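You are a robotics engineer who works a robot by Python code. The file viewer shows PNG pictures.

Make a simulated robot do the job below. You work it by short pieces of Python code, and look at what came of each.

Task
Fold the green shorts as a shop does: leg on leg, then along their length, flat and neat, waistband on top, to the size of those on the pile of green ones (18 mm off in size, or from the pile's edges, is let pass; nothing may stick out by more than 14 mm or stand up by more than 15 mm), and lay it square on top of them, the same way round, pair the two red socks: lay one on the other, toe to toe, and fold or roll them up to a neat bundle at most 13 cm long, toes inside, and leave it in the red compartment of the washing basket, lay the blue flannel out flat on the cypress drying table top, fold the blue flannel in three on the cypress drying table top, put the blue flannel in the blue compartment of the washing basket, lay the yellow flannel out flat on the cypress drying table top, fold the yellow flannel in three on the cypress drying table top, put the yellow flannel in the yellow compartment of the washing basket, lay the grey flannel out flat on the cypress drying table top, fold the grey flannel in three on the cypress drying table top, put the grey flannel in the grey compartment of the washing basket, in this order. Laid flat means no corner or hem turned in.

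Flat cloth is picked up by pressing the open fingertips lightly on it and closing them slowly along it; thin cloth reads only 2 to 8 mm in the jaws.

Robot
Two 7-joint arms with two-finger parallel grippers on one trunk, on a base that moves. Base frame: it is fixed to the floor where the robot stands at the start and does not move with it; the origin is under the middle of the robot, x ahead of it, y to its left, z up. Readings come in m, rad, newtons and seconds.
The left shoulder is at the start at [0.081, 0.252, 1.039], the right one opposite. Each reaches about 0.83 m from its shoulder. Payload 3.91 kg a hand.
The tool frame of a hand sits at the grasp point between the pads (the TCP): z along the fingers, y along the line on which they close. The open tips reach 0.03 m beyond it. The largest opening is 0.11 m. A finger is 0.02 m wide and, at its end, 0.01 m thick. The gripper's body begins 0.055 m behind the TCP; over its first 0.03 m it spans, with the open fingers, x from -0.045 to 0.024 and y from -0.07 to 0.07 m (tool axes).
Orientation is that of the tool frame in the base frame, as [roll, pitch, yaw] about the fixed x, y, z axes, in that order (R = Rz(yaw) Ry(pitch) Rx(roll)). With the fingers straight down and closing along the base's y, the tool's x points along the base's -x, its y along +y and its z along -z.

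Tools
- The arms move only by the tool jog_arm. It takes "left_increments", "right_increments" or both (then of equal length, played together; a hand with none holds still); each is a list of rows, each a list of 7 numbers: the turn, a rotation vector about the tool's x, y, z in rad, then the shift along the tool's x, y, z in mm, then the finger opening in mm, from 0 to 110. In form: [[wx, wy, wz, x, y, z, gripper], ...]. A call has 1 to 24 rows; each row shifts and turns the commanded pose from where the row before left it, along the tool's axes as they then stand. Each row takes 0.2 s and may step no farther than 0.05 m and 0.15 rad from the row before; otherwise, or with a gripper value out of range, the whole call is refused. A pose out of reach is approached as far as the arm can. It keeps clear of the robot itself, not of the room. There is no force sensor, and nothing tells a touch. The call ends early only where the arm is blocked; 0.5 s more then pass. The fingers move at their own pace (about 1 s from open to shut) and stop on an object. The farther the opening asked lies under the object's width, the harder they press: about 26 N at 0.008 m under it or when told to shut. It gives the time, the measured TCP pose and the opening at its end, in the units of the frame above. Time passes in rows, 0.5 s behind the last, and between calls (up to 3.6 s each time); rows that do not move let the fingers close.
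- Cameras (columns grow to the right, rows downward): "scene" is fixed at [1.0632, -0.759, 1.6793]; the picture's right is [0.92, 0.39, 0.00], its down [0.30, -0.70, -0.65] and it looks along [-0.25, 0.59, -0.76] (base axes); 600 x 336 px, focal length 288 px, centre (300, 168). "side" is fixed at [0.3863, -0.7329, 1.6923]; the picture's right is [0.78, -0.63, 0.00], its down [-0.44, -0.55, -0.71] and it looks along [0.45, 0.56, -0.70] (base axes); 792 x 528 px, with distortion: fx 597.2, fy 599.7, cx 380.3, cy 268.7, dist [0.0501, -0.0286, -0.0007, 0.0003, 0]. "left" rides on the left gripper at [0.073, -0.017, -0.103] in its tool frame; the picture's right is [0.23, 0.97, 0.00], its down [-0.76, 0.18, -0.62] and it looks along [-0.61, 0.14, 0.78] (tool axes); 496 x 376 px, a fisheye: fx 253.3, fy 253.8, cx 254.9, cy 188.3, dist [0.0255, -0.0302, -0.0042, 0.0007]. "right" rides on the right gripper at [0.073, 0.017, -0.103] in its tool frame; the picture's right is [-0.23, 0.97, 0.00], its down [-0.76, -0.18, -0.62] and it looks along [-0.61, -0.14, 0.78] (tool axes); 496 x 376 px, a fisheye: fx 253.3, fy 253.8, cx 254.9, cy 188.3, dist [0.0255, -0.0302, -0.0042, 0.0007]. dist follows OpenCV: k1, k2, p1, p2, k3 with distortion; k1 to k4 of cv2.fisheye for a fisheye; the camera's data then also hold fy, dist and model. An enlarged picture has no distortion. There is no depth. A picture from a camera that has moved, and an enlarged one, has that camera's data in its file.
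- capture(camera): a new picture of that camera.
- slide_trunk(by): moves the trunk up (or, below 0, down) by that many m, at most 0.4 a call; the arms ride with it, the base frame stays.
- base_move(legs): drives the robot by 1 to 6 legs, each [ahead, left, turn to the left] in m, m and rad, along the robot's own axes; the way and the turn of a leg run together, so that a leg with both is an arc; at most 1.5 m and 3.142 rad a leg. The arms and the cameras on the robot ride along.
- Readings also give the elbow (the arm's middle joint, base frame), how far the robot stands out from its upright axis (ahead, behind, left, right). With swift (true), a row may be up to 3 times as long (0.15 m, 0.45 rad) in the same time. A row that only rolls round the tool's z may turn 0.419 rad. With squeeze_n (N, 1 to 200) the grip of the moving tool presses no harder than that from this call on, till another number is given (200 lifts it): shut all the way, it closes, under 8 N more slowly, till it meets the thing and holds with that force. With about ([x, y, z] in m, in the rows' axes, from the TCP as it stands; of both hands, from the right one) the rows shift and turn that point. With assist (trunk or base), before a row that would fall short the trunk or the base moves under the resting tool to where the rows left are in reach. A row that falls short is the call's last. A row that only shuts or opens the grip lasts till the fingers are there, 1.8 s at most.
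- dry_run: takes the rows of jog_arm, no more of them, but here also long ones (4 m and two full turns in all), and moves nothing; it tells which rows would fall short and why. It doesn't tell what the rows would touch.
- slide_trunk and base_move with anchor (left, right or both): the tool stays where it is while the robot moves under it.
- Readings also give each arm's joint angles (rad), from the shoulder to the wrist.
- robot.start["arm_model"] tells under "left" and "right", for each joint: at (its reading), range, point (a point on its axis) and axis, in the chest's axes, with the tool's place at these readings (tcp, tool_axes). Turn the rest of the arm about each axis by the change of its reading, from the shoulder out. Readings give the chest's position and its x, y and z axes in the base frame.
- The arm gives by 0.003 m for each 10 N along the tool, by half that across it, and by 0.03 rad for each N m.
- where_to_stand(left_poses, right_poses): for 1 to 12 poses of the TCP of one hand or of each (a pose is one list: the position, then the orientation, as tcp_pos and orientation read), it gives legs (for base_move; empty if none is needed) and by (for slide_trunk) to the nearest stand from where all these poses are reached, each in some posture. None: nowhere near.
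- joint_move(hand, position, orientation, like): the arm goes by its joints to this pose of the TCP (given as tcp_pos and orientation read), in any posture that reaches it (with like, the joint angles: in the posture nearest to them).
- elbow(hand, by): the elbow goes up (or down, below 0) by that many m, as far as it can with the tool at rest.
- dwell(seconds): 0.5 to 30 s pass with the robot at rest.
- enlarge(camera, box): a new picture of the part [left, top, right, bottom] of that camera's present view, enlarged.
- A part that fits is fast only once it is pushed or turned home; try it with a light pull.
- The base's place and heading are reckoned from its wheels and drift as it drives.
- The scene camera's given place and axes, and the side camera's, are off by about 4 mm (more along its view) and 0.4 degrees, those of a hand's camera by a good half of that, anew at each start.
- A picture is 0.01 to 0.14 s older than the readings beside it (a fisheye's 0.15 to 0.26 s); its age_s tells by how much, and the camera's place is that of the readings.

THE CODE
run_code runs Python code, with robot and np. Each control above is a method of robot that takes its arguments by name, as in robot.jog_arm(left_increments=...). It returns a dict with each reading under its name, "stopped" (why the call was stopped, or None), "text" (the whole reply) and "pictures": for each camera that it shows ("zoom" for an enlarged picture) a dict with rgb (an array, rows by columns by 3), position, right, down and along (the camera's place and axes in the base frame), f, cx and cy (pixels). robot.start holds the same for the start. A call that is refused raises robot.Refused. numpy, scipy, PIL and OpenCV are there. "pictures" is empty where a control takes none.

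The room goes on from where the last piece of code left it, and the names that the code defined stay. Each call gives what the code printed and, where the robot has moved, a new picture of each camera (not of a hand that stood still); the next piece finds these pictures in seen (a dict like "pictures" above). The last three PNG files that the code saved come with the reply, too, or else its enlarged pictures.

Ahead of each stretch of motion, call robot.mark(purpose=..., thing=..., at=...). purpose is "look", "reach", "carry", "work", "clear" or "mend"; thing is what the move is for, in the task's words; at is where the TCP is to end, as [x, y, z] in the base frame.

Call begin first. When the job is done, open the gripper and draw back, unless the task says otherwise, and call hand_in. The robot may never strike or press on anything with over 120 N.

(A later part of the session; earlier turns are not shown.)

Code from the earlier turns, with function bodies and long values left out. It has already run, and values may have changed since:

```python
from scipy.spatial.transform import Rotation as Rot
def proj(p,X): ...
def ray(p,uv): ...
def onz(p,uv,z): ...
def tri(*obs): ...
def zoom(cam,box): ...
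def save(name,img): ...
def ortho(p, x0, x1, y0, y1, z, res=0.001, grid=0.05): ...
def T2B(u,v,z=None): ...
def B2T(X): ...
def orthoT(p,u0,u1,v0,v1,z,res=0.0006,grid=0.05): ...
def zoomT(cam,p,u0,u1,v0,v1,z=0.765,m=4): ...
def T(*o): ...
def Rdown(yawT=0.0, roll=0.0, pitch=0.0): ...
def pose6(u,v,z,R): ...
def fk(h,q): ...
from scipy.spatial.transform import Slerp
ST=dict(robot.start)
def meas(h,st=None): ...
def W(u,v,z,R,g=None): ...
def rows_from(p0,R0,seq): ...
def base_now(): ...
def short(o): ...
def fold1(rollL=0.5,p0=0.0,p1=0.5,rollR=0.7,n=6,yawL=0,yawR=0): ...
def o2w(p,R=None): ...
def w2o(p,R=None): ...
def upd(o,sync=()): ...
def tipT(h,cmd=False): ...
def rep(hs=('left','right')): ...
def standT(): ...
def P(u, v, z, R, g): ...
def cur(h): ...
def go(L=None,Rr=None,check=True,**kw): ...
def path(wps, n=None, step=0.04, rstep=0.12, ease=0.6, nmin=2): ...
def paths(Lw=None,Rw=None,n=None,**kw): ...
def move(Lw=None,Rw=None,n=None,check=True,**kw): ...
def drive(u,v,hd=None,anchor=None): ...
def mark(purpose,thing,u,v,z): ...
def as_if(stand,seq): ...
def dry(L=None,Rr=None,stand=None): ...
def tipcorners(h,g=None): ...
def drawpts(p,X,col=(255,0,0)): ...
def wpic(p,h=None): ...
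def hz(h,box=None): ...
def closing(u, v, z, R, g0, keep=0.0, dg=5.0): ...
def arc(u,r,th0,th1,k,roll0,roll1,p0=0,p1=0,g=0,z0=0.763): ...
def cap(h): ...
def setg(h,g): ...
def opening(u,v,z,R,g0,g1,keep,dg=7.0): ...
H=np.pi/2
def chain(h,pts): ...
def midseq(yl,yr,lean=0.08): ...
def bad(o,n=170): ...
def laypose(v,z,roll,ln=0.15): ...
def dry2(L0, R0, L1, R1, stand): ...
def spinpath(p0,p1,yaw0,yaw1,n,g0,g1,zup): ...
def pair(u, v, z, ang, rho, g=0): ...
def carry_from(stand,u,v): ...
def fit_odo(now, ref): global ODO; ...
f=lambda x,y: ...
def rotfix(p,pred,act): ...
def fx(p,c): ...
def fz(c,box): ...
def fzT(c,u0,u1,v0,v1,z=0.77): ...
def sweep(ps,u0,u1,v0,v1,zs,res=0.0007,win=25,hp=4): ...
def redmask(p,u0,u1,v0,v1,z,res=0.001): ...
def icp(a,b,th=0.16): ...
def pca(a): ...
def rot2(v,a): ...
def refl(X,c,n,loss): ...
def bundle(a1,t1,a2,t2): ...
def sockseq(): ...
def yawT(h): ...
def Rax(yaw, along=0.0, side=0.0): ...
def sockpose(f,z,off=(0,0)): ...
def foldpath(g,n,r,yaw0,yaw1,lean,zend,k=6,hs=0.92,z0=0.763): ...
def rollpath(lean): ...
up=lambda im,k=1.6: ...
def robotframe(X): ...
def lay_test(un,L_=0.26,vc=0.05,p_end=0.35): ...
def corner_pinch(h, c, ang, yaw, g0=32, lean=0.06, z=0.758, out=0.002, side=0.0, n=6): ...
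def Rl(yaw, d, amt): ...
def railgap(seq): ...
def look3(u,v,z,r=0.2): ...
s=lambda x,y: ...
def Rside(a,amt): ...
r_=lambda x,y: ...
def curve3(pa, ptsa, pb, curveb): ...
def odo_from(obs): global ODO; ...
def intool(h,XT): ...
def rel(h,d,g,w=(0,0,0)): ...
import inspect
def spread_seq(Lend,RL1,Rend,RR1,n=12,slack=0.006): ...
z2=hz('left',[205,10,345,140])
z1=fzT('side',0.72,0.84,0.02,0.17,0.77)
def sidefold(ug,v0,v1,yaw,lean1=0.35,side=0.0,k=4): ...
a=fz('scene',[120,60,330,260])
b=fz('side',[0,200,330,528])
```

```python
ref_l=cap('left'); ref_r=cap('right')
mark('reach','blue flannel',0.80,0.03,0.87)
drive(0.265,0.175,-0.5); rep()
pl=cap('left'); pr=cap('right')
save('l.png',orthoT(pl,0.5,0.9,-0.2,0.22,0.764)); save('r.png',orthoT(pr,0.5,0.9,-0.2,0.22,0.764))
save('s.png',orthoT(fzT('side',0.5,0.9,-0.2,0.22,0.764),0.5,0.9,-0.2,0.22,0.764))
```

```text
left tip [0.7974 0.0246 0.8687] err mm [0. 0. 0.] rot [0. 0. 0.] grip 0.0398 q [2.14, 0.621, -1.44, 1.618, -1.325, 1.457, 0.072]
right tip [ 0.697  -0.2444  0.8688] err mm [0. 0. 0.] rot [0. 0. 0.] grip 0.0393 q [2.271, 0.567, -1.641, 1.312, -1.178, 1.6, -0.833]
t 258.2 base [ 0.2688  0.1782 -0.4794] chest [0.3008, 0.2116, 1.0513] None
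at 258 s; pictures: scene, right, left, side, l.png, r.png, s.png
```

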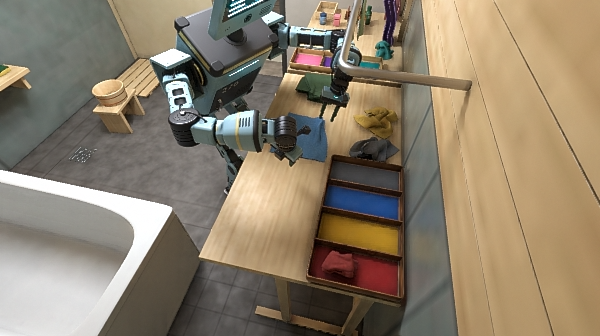

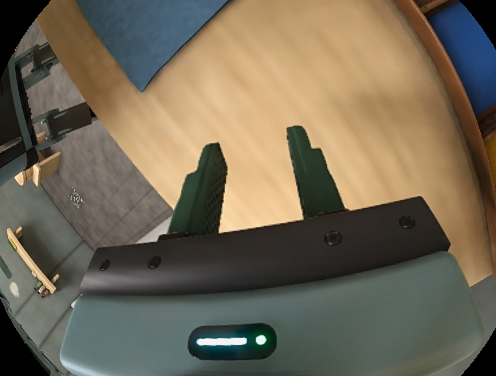

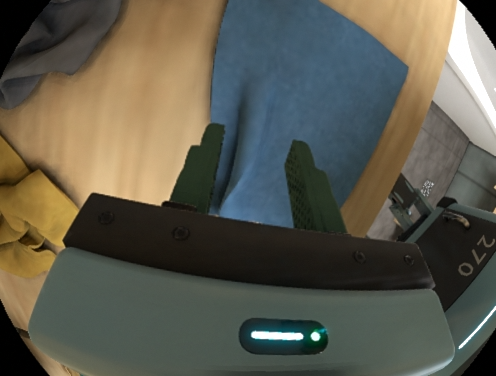

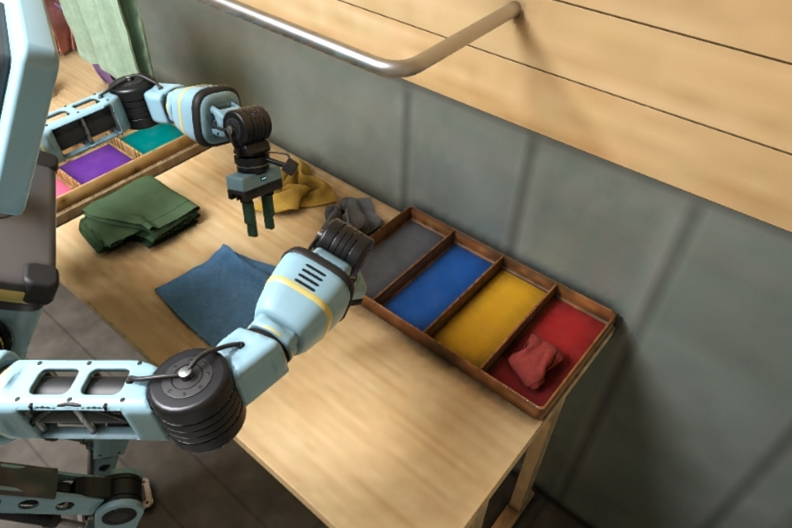

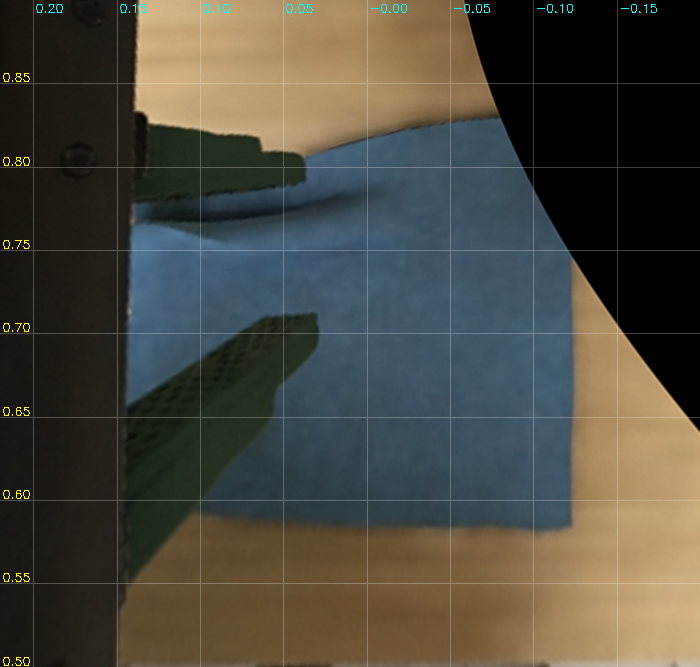

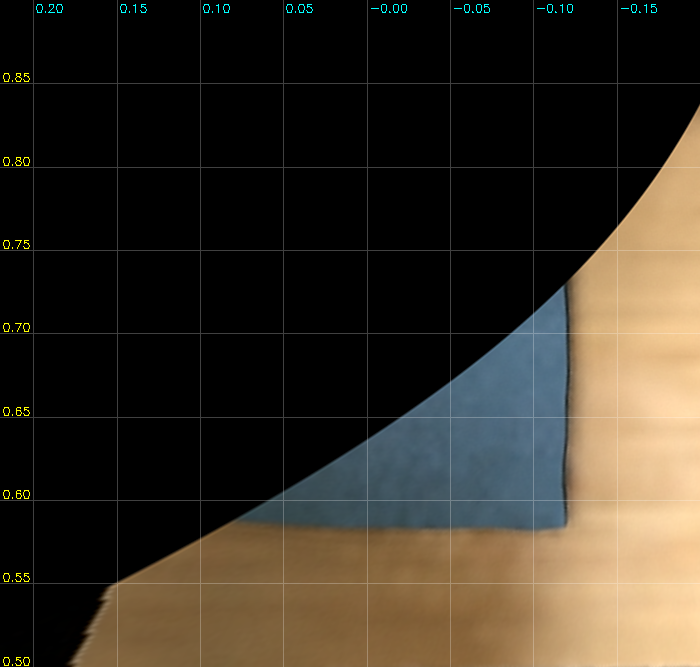

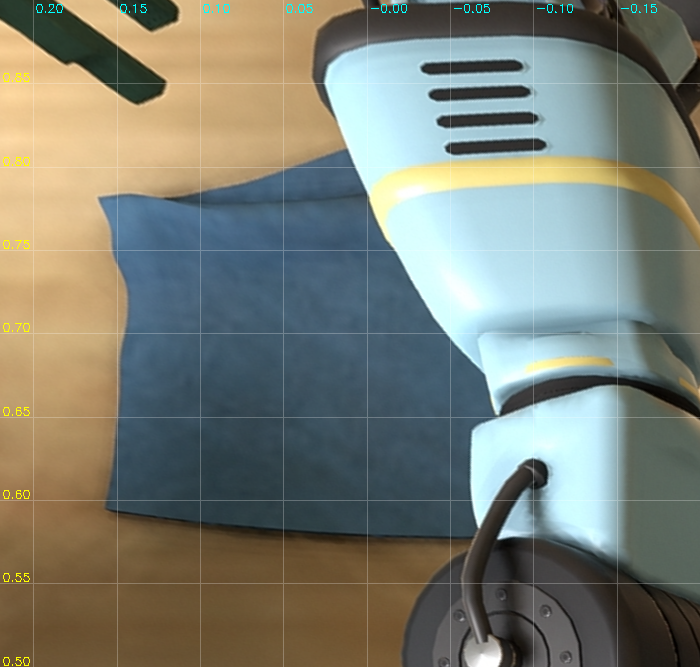

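```python
PI=np.pi
RLa=Rax(PI+0.2,0,0); RLb=Rax(PI-0.06,0,0); RRa=Rax(-0.06,0,0)
Lw=[P(0.792,0.066,0.83,Rax(2.8,0,0),8),P(0.790,0.077,0.785,RLa,0),P(0.790,0.077,0.763,RLa,0)]
Rw=[P(0.645,-0.03,0.84,Rax(-0.6,0,0),40),P(0.625,0.055,0.79,RRa,40),P(0.625,0.06,0.7635,RRa,40)]
L,R_=paths(Lw,Rw)
L2=path([L[-1],P(0.838,0.082,0.763,RLb,0)],n=6); R2=[R_[-1]]*6
print(len(L),bad(dry(L+L2,R_+R2)) if len(L)+6<=24 else bad(dry(L[1::2]+L2,R_[1::2]+R2)))
mark('mend','blue flannel',0.790,0.077,0.763)
go(L,R_); rep()
pl=cap('left'); save('l.png',up(pl['rgb']))
save('c.png',fzT('scene',0.55,0.9,-0.15,0.2,0.77)['rgb'])
```

```text
21 {}
left tip [0.7908 0.0757 0.7642] err mm [ 1.1 -1.   1.2] rot [-0.003  0.002 -0.001] grip 0.0 q [2.108, 0.627, -1.686, 1.798, -1.635, 1.44, 1.857]
right tip [0.6255 0.0623 0.7646] err mm [0.2 2.5 1.1] rot [-0.004  0.006 -0.002] grip 0.0393 q [2.136, 0.047, -1.73, 1.848, -1.627, 1.426, -1.756]
t 263.0 base [ 0.2689  0.1785 -0.4794] chest [0.3, 0.2125, 1.0535] None
at 263 s; pictures: scene, right, left, side, l.png, c.png
```

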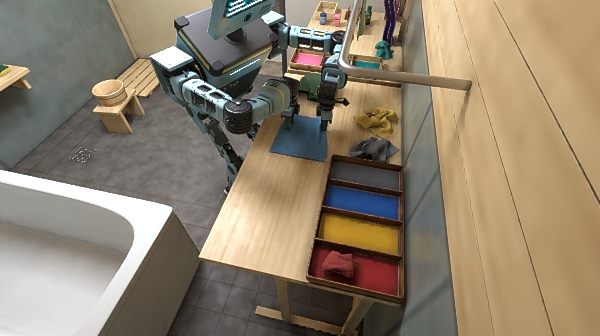

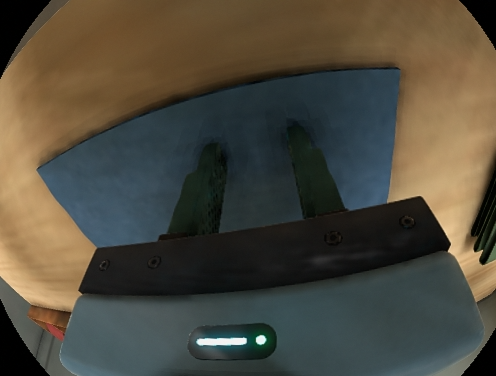

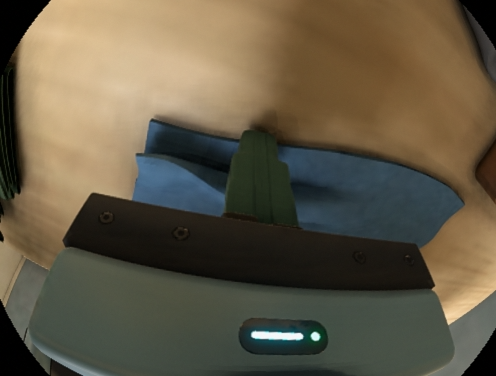

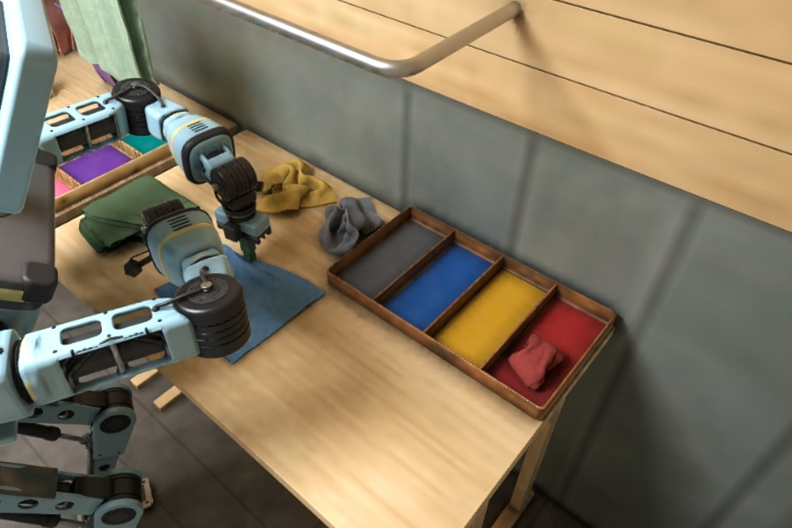

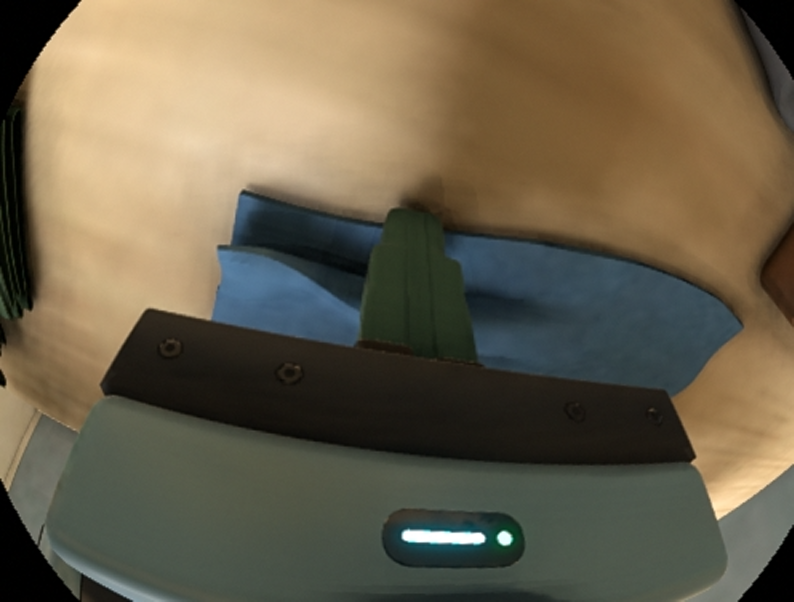

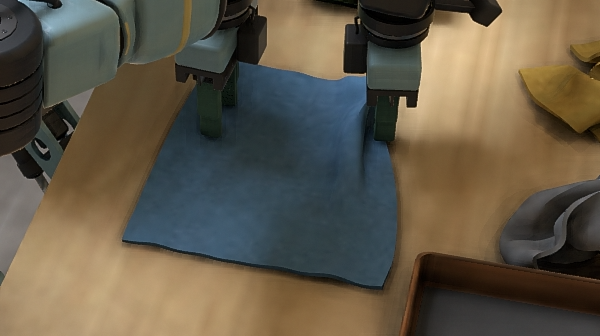

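```python
L2=path([cur('left'),P(0.794,0.0775,0.762,RLa,0),P(0.836,0.082,0.762,RLb,0)],n=7)
mark('mend','blue flannel',0.836,0.082,0.762)
go(L2,None); rep()
pl=cap('left'); save('l.png',up(pl['rgb']))
save('c.png',fzT('scene',0.55,0.9,-0.15,0.2,0.77)['rgb'])
save('s.png',fzT('side',0.7,0.88,-0.05,0.2,0.77)['rgb'])
```

```text
left tip [0.8342 0.0822 0.7632] err mm [-1.8 -0.2  1.2] rot [ 0.     0.002 -0.   ] grip 0.0 q [2.124, 0.628, -1.702, 1.656, -1.606, 1.428, 1.456]
right tip [0.6255 0.0621 0.7648] err mm [0.2 2.3 1.3] rot [-0.004  0.006 -0.002] grip 0.0393 q [2.136, 0.049, -1.728, 1.848, -1.625, 1.426, -1.756]
t 264.7 base [ 0.2689  0.1785 -0.4794] chest [0.2999, 0.2124, 1.0532] None
at 265 s; pictures: scene, left, side, l.png, c.png, s.png
```

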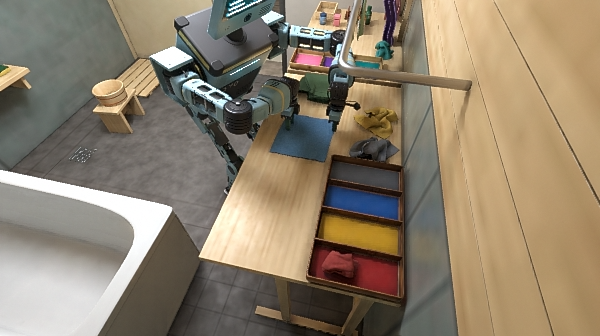

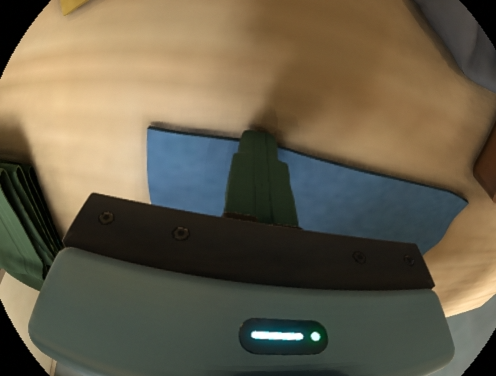

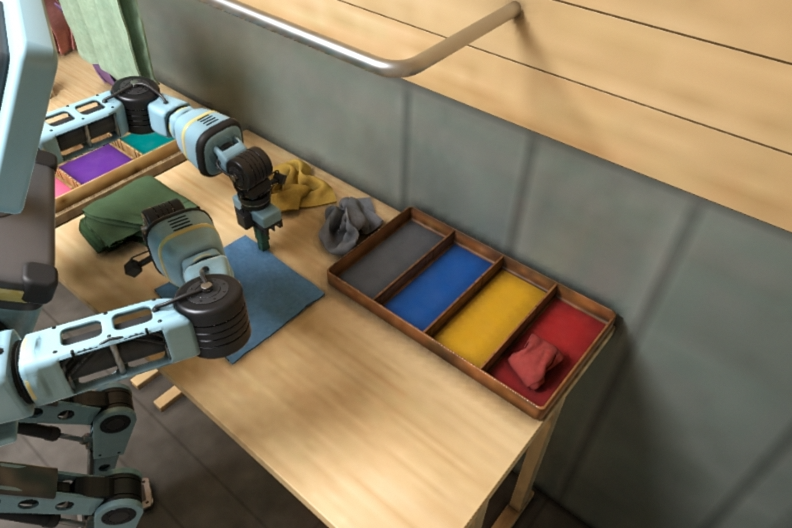

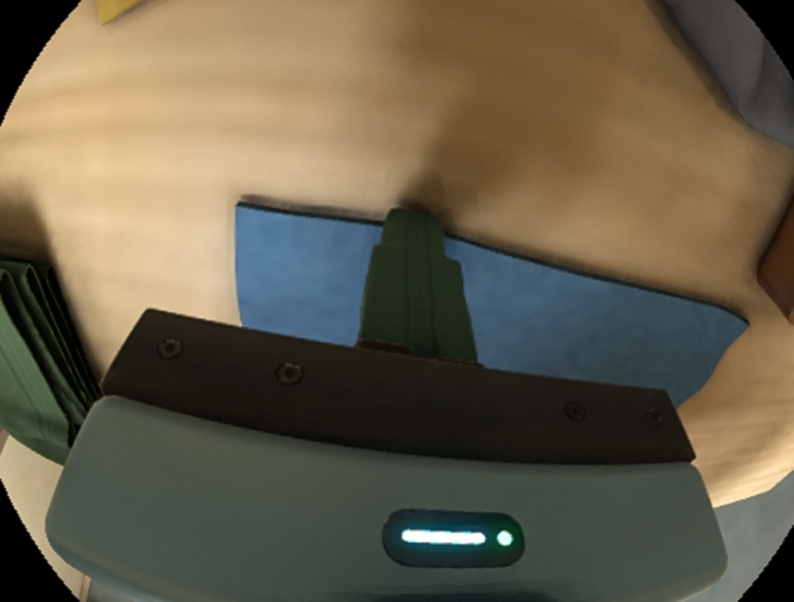

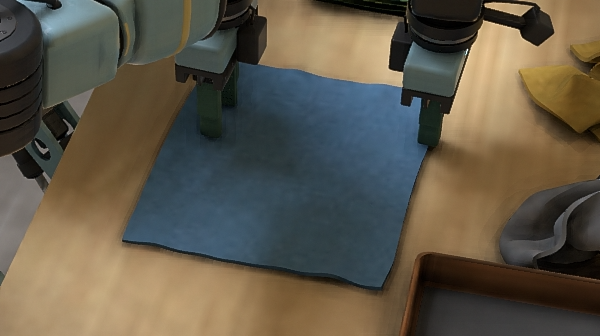

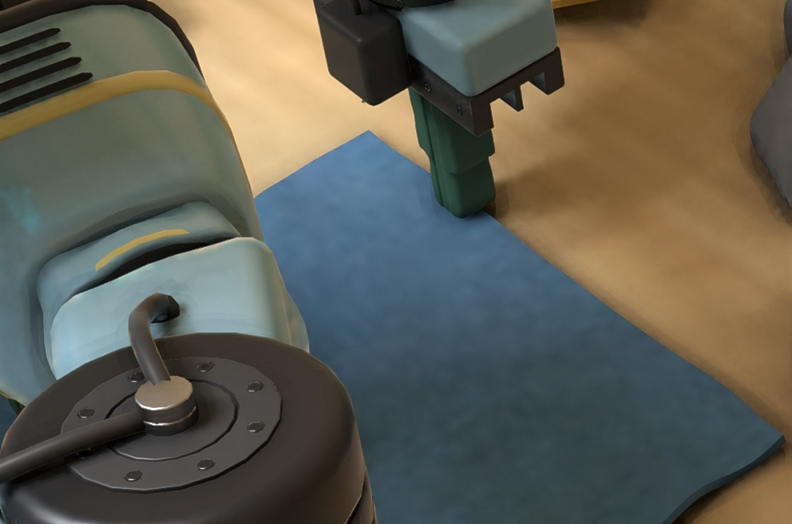

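```python
yc=-0.05
RLp=Rax(PI+yc,-0.15,0); RRp=Rax(yc,0.15,0)
Lw=[P(0.835,0.084,0.785,RLb,6),P(0.822,0.128,0.84,RLp,40)]
Rw=[P(0.625,0.062,0.785,RRa,40),P(0.614,0.135,0.84,RRp,40)]
mark('clear','blue flannel',0.822,0.128,0.84)
move(Lw,Rw,n=6); upd(robot.dwell(seconds=1.0)); rep()
pl=cap('left'); pr=cap('right')
save('l.png',orthoT(pl,0.5,0.9,-0.2,0.22,0.764)); save('r.png',orthoT(pr,0.5,0.9,-0.2,0.22,0.764))
pc=fzT('scene',0.55,0.88,-0.15,0.2,0.77); save('c.png',up(pc['rgb'],1.5))
```

```text
left tip [0.8208 0.1278 0.8409] err mm [-1.1 -0.4  0.9] rot [ 0.     0.002 -0.004] grip 0.04 q [2.236, 0.881, -1.606, 1.906, -1.497, 1.431, 1.452]
right tip [0.6146 0.1353 0.84  ] err mm [0.5 0.4 0. ] rot [0.001 0.001 0.002] grip 0.0393 q [2.187, -0.239, -1.529, 1.7, -1.55, 1.751, -1.635]
t 268.1 base [ 0.2689  0.1785 -0.4794] chest [0.3016, 0.2117, 1.0471] None
at 268 s; pictures: scene, right, left, side, l.png, r.png, c.png
```

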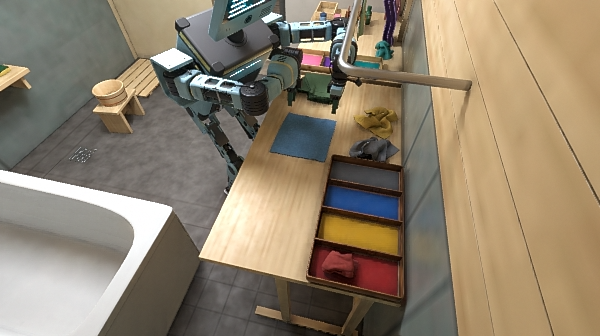

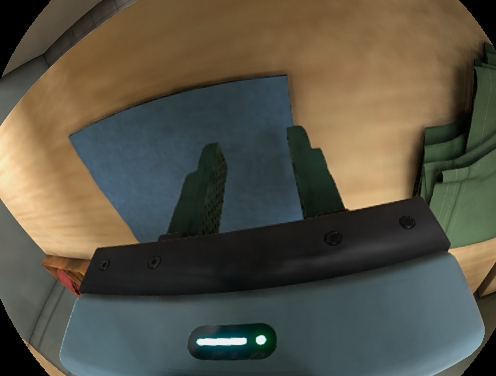

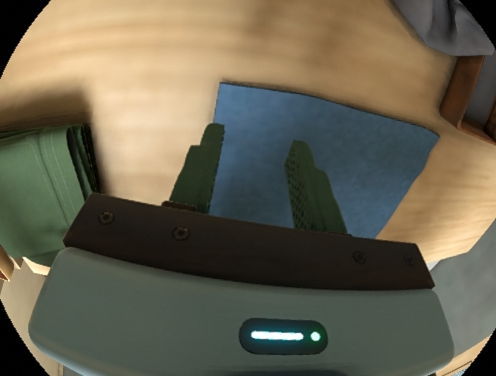

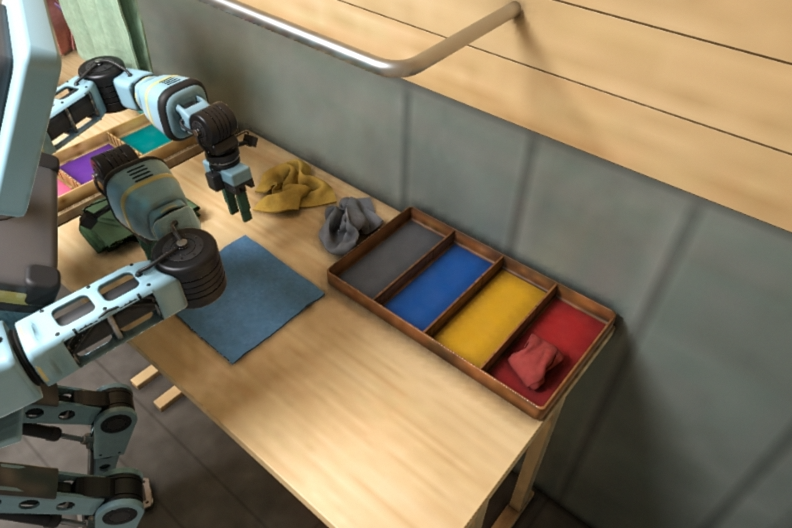

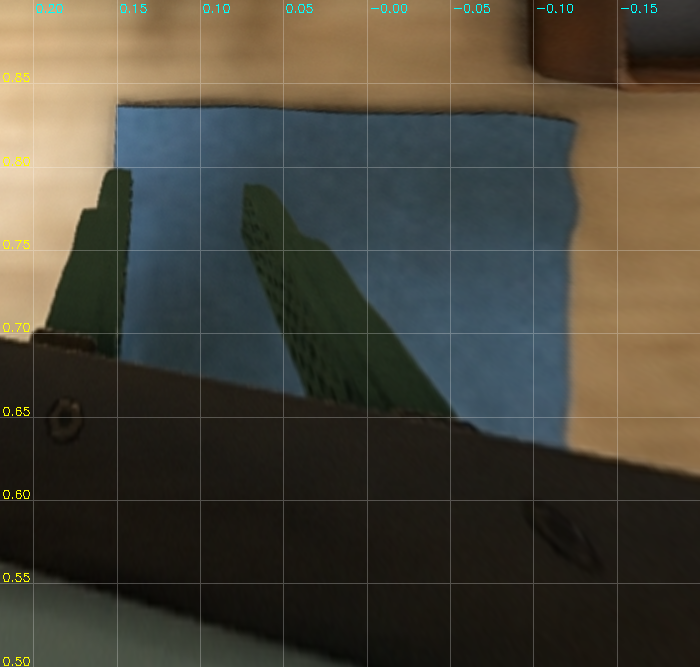

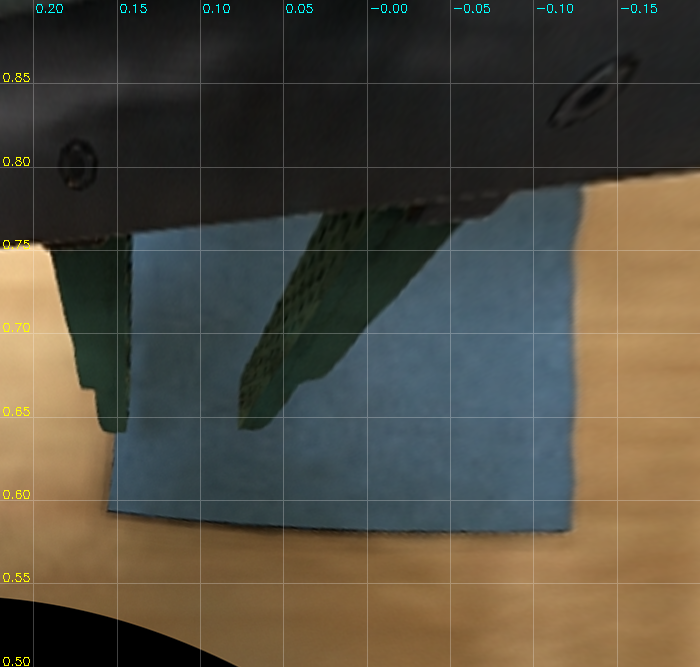

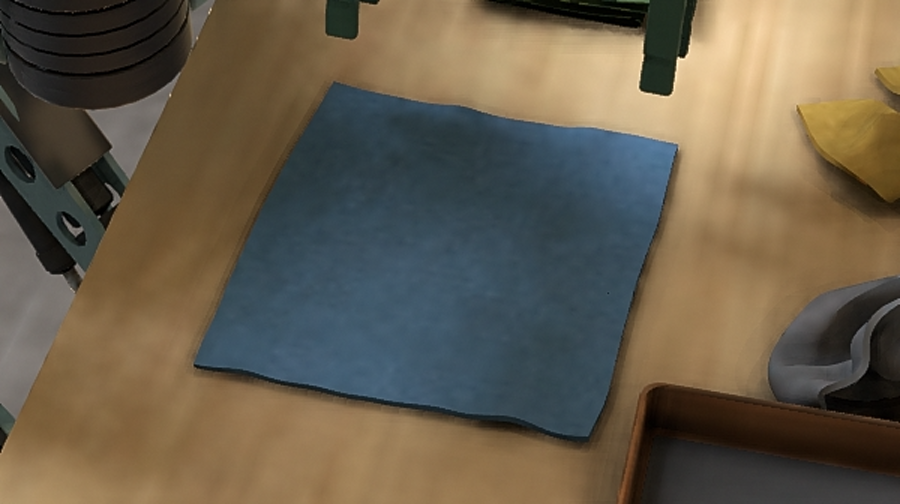

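```python
yc=-0.03
def edge_pinch(c,ang,yaw,g0=42,lean=0.1,z=0.7605,out=0.003,side=0.0,dg=6):
    d=np.array([np.cos(ang),np.sin(ang)]); y=np.array([np.cos(yaw+H),np.sin(yaw+H)]); k=1 if d@y>0 else -1
    R=Rax(yaw,-k*lean,side); m=np.array(c)+d*(g0/2000-out)
    return [P(*m,z+0.022,R,g0),P(*m,z,R,g0)],closing(*m,z,R,g0,keep=k,dg=dg)
Lw,Lc=edge_pinch((0.821,0.151),-H+yc,PI+yc)
Rw,Rc=edge_pinch((0.609,0.154),-H+yc,yc)
mark('reach','blue flannel',0.821,0.133,0.7605)
L,R_=paths(Lw,Rw,n=5)
go(L+Lc,R_+Rc); rep()
z2=hz('left',[170,50,340,220]); save('l.png',z2['rgb'])
z3=hz('right',[170,50,340,220]); save('r.png',z3['rgb'])
pc=fzT('scene',0.55,0.88,-0.05,0.2,0.77); save('c.png',up(pc['rgb'],1.5))
```

```text
left tip [0.82   0.1141 0.7642] err mm [ 0.1 -0.   1.9] rot [ 0.002 -0.002 -0.003] grip 0.0067 q [2.112, 0.798, -1.684, 1.847, -1.637, 1.34, 1.506]
right tip [0.6078 0.1178 0.764 ] err mm [-0.2  0.7  1.6] rot [-0.001  0.001  0.   ] grip 0.0043 q [2.061, -0.154, -1.672, 1.78, -1.688, 1.607, -1.653]
t 270.9 base [ 0.2689  0.1785 -0.4794] chest [0.3011, 0.2112, 1.0505] None
at 271 s; pictures: scene, right, left, side, l.png, r.png, c.png
```

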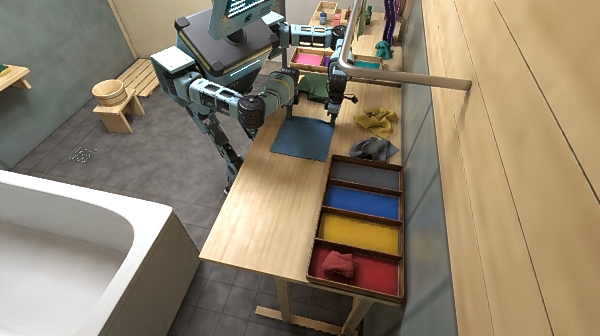

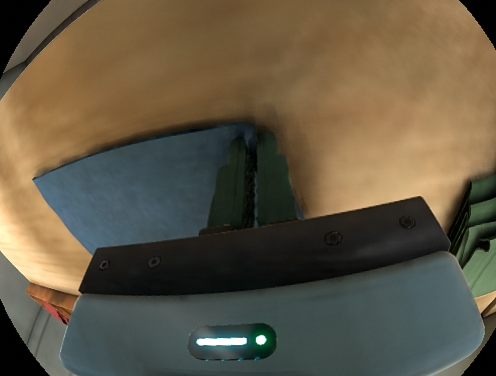

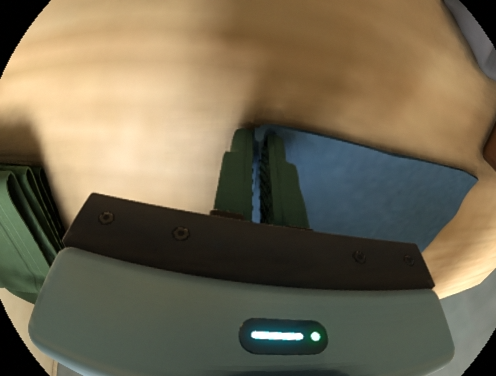

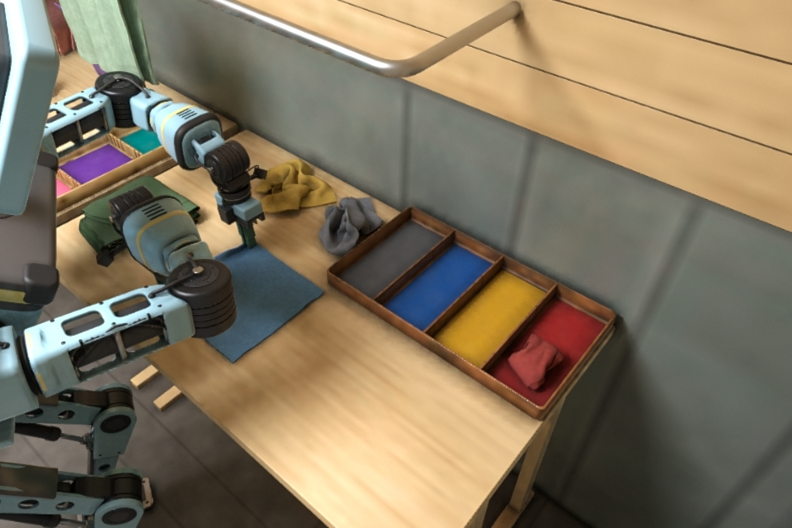

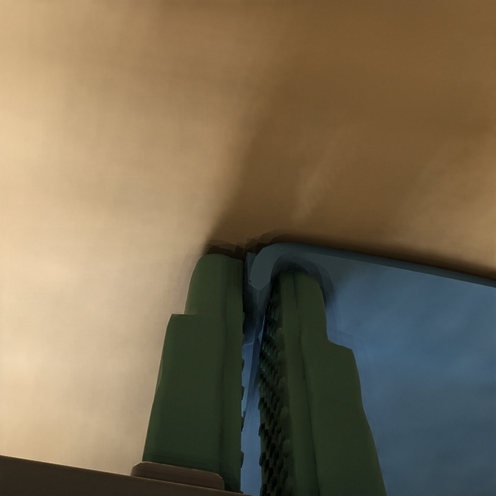

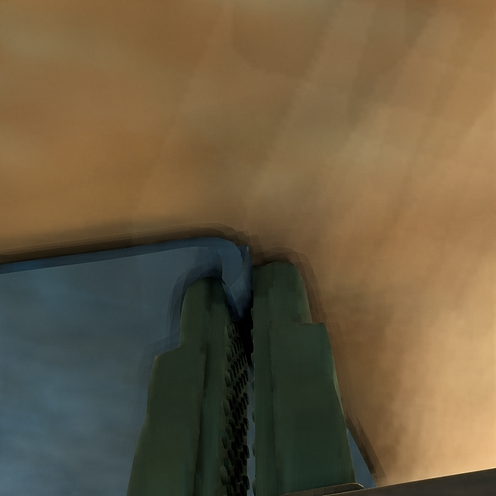

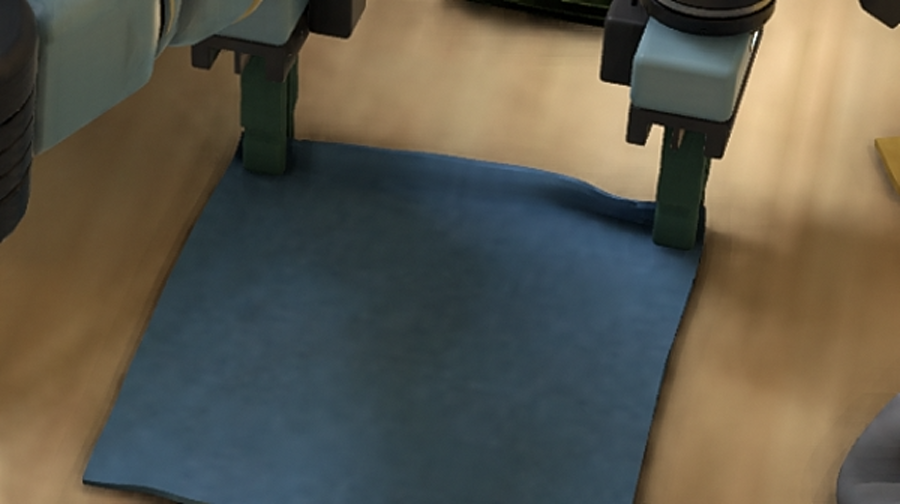

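```python
def arc(h,end,R1,hgt,n=8,k=6):
    p0=tipT(h,True); R0=cur(h)[1]; sl=Slerp([0,1],Rot.from_matrix([R0,R1])); end=np.array(end); w=[]
    for f_ in np.linspace(0,1,k+1)[1:]:
        th=np.pi*f_; p=p0+(end-p0)*(1-np.cos(th))/2; p[2]+=hgt*np.sin(th)
        w.append(P(*p,sl(f_).as_matrix(),0))
    return w
RLf=Rax(PI+yc,0.4,0); RRf=Rax(yc,-0.4,0)
Le=(0.818,0.021,0.779); Re=(0.604,0.024,0.779)
L,R_=paths(arc('left',Le,RLf,0.042),arc('right',Re,RRf,0.042),n=9)
mark('work','blue flannel',*Le)
go(L,R_); rep()
save('c0.png',up(fzT('scene',0.55,0.88,-0.1,0.15,0.77)['rgb'],1.5))
L=opening(*Le,RLf,6,34,keep=-1,dg=10); R_=opening(*Re,RRf,5,34,keep=1,dg=10)
print([B2T(x[0]+0.03*x[1][:,2]).round(4) for x in L])
```

```text
left tip [0.8189 0.0216 0.7794] err mm [0.9 0.8 0.4] rot [0.001 0.003 0.005] grip 0.0062 q [2.166, 0.175, -1.777, 1.194, -1.524, 1.784, 1.466]
right tip [0.6058 0.0241 0.7796] err mm [1.8 0.6 0.7] rot [-0.007  0.003 -0.005] grip 0.0045 q [1.876, 0.426, -1.457, 2.046, -1.632, 1.323, -2.009]
t 273.2 base [ 0.269   0.1785 -0.4794] chest [0.3014, 0.2114, 1.0505] None
[array([0.8179, 0.0167, 0.7772]), array([0.8177, 0.0124, 0.7754]), array([0.8176, 0.0081, 0.7735])]
at 273 s; pictures: scene, right, left, side, c0.png
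```

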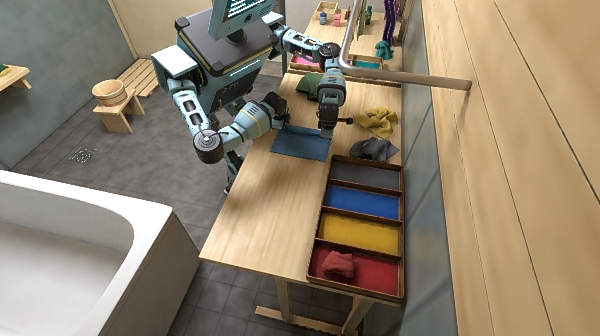

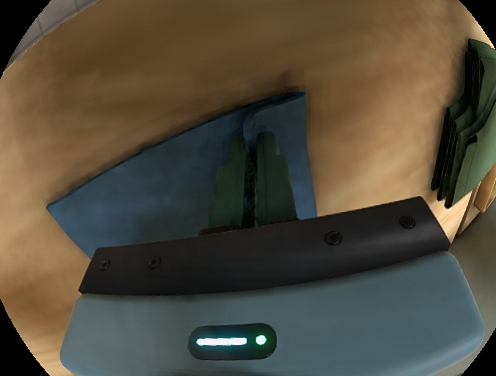

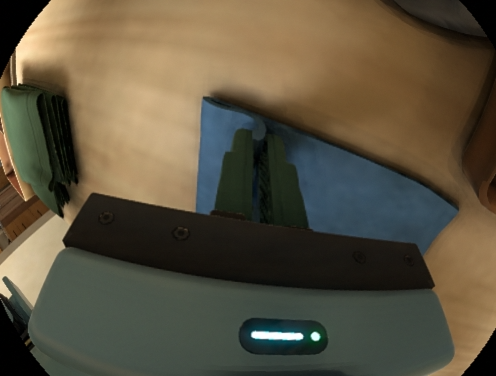

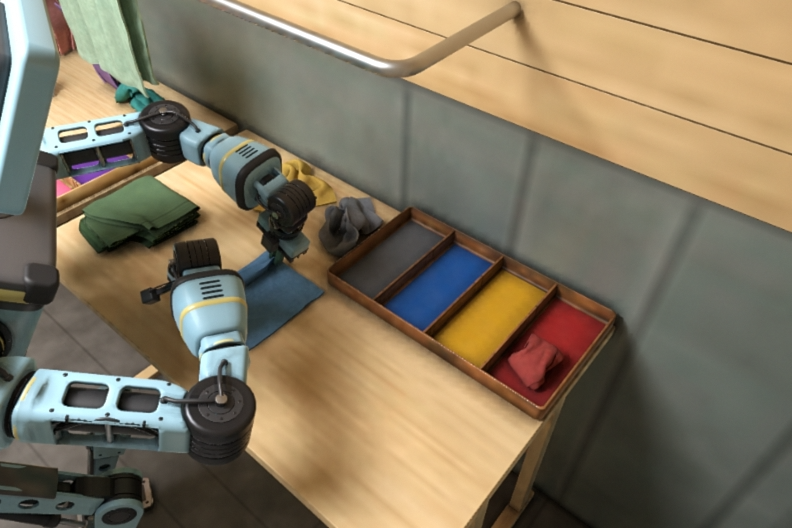

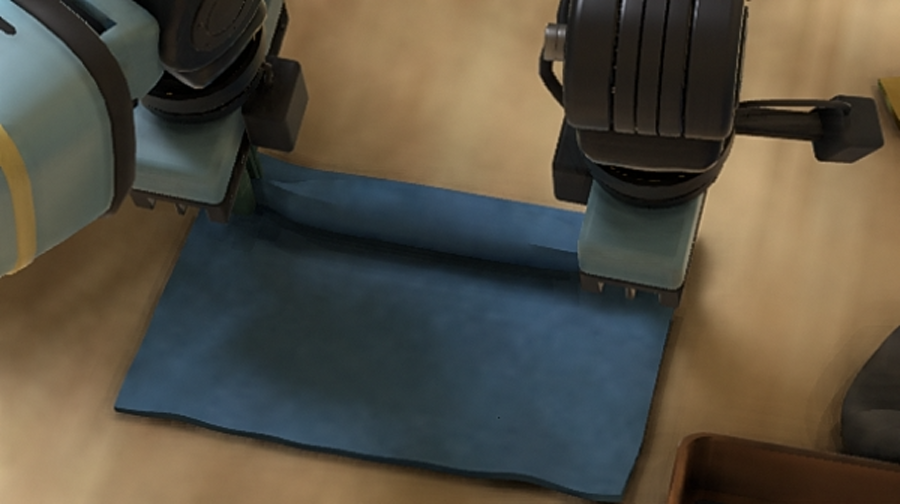

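```python
def open_slide(e,R,g0,g1,dirv,n=3,dz=0.0):
    # opens while the hand shifts so that the trailing finger keeps its place in plan and the leading one keeps its height
    out=[]; lean=np.arccos(-R[2,2]); d=np.array([dirv[0],dirv[1],0.])
    for g in np.linspace(g0,g1,n+1)[1:]:
        w=(g-g0)/2000; out.append(P(*(np.array(e)+d*w*np.cos(lean)+np.array([0,0,w*np.sin(lean)*0.6+dz])),R,g))
    return out
L=open_slide(Le,RLf,6,42,(0,-1),n=4); R_=open_slide(Re,RRf,5,42,(0,-1),n=4)
mark('clear','blue flannel',0.818,0.004,0.783)
go(L,R_); rep()
z2=hz('left',[170,50,340,220]); save('l.png',z2['rgb'])
z3=hz('right',[170,50,340,220]); save('r.png',z3['rgb'])
save('c0.png',up(fzT('scene',0.55,0.88,-0.1,0.15,0.77)['rgb'],1.5))
```

```text
left tip [0.8176 0.0032 0.7841] err mm [ 0.  -1.3  0.9] rot [0.001 0.003 0.005] grip 0.0422 q [2.166, 0.113, -1.772, 1.11, -1.52, 1.794, 1.44]
right tip [0.6058 0.0069 0.7838] err mm [1.8 0.6 0.5] rot [-0.007  0.002  0.002] grip 0.0422 q [1.881, 0.469, -1.442, 2.047, -1.602, 1.335, -2.058]
t 274.6 base [ 0.2689  0.1785 -0.4794] chest [0.3013, 0.2112, 1.0505] None
at 275 s; pictures: scene, right, left, side, l.png, r.png, c0.png
```

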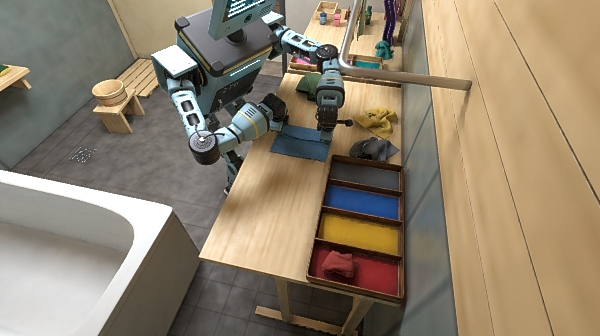

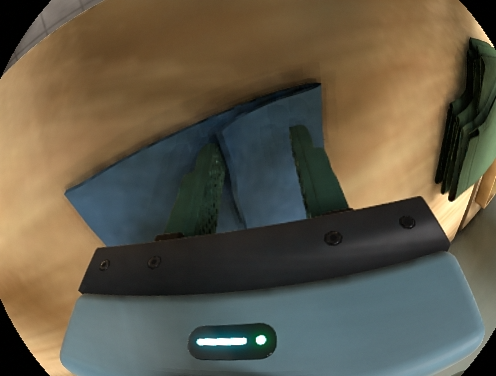

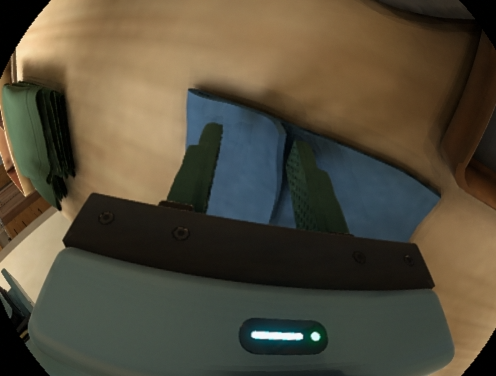

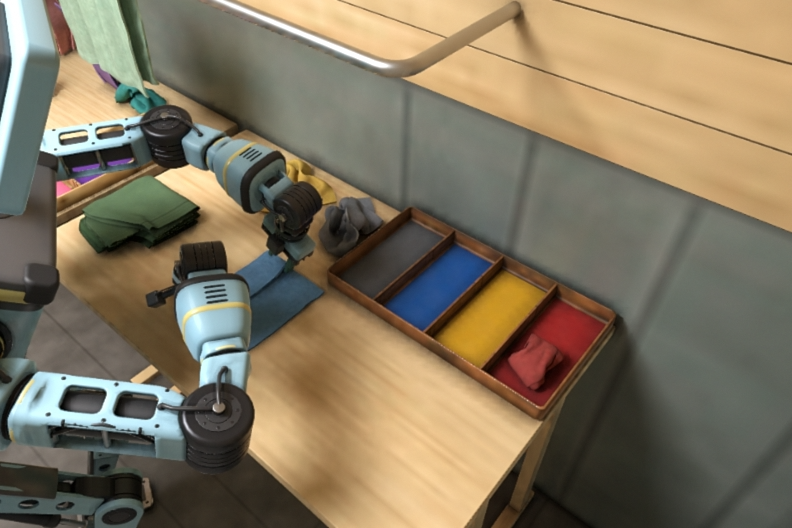

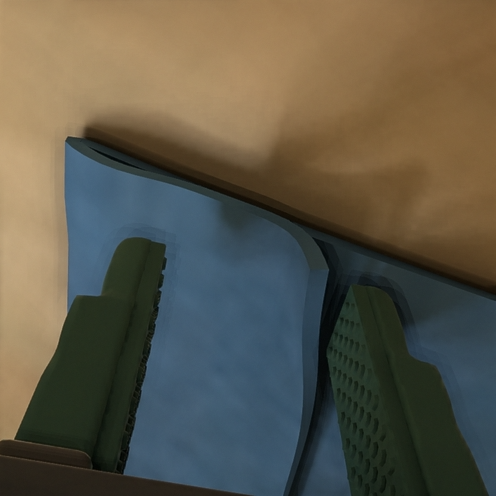

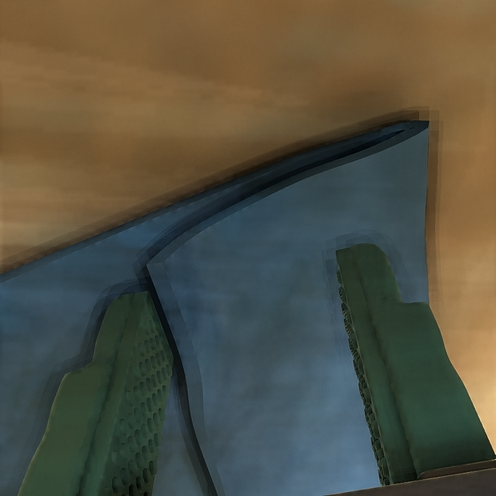

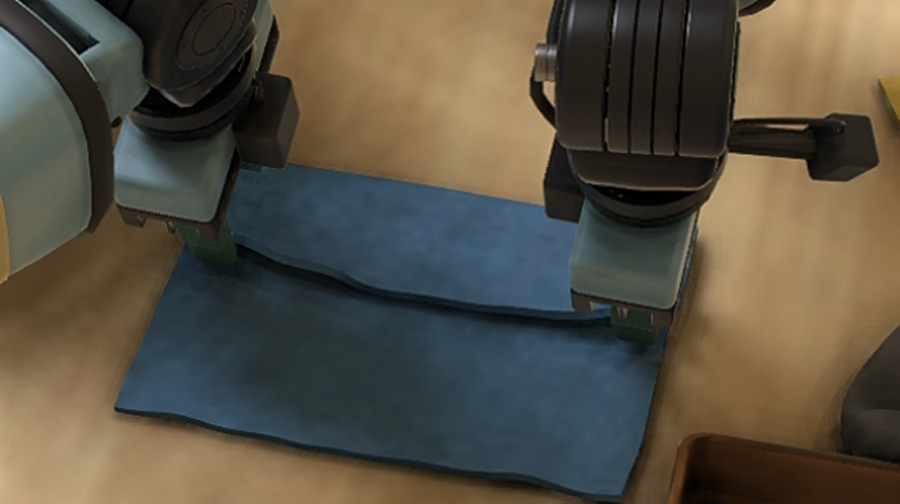

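```python
Lw2,Lc=edge_pinch((0.812,-0.124),H+yc,PI+yc)
Rw2,Rc=edge_pinch((0.597,-0.122),H+yc,yc)
hov=lambda w,dz:(w[0]+np.array([0,0,dz]),w[1],w[2])
Lw=[P(0.817,-0.014,0.805,RLf,42),hov(Lw2[0],0.03)]
Rw=[P(0.603,-0.011,0.805,RRf,42),hov(Rw2[0],0.03)]
mark('reach','blue flannel',0.812,-0.106,0.812)
move(Lw,Rw,n=6); rep()
pl=cap('left'); pr=cap('right')
save('l.png',orthoT(pl,0.55,0.88,-0.17,0.13,0.766)); save('r.png',orthoT(pr,0.55,0.88,-0.17,0.13,0.766))
pc=fzT('scene',0.55,0.88,-0.15,0.12,0.77); save('c.png',up(pc['rgb'],1.5))
```

```text
left tip [ 0.8124 -0.1044  0.8122] err mm [-0.4  1.4 -0.4] rot [0.004 0.002 0.001] grip 0.0422 q [2.175, -0.052, -1.653, 0.855, -1.524, 1.621, 1.36]
right tip [ 0.5978 -0.1052  0.8134] err mm [ 0.6 -1.   0.9] rot [-0.001  0.002  0.002] grip 0.0422 q [2.044, 0.607, -1.47, 2.072, -1.578, 1.564, -2.135]
t 276.3 base [ 0.2689  0.1785 -0.4794] chest [0.3018, 0.2112, 1.0521] None
at 276 s; pictures: scene, right, left, side, l.png, r.png, c.png
```

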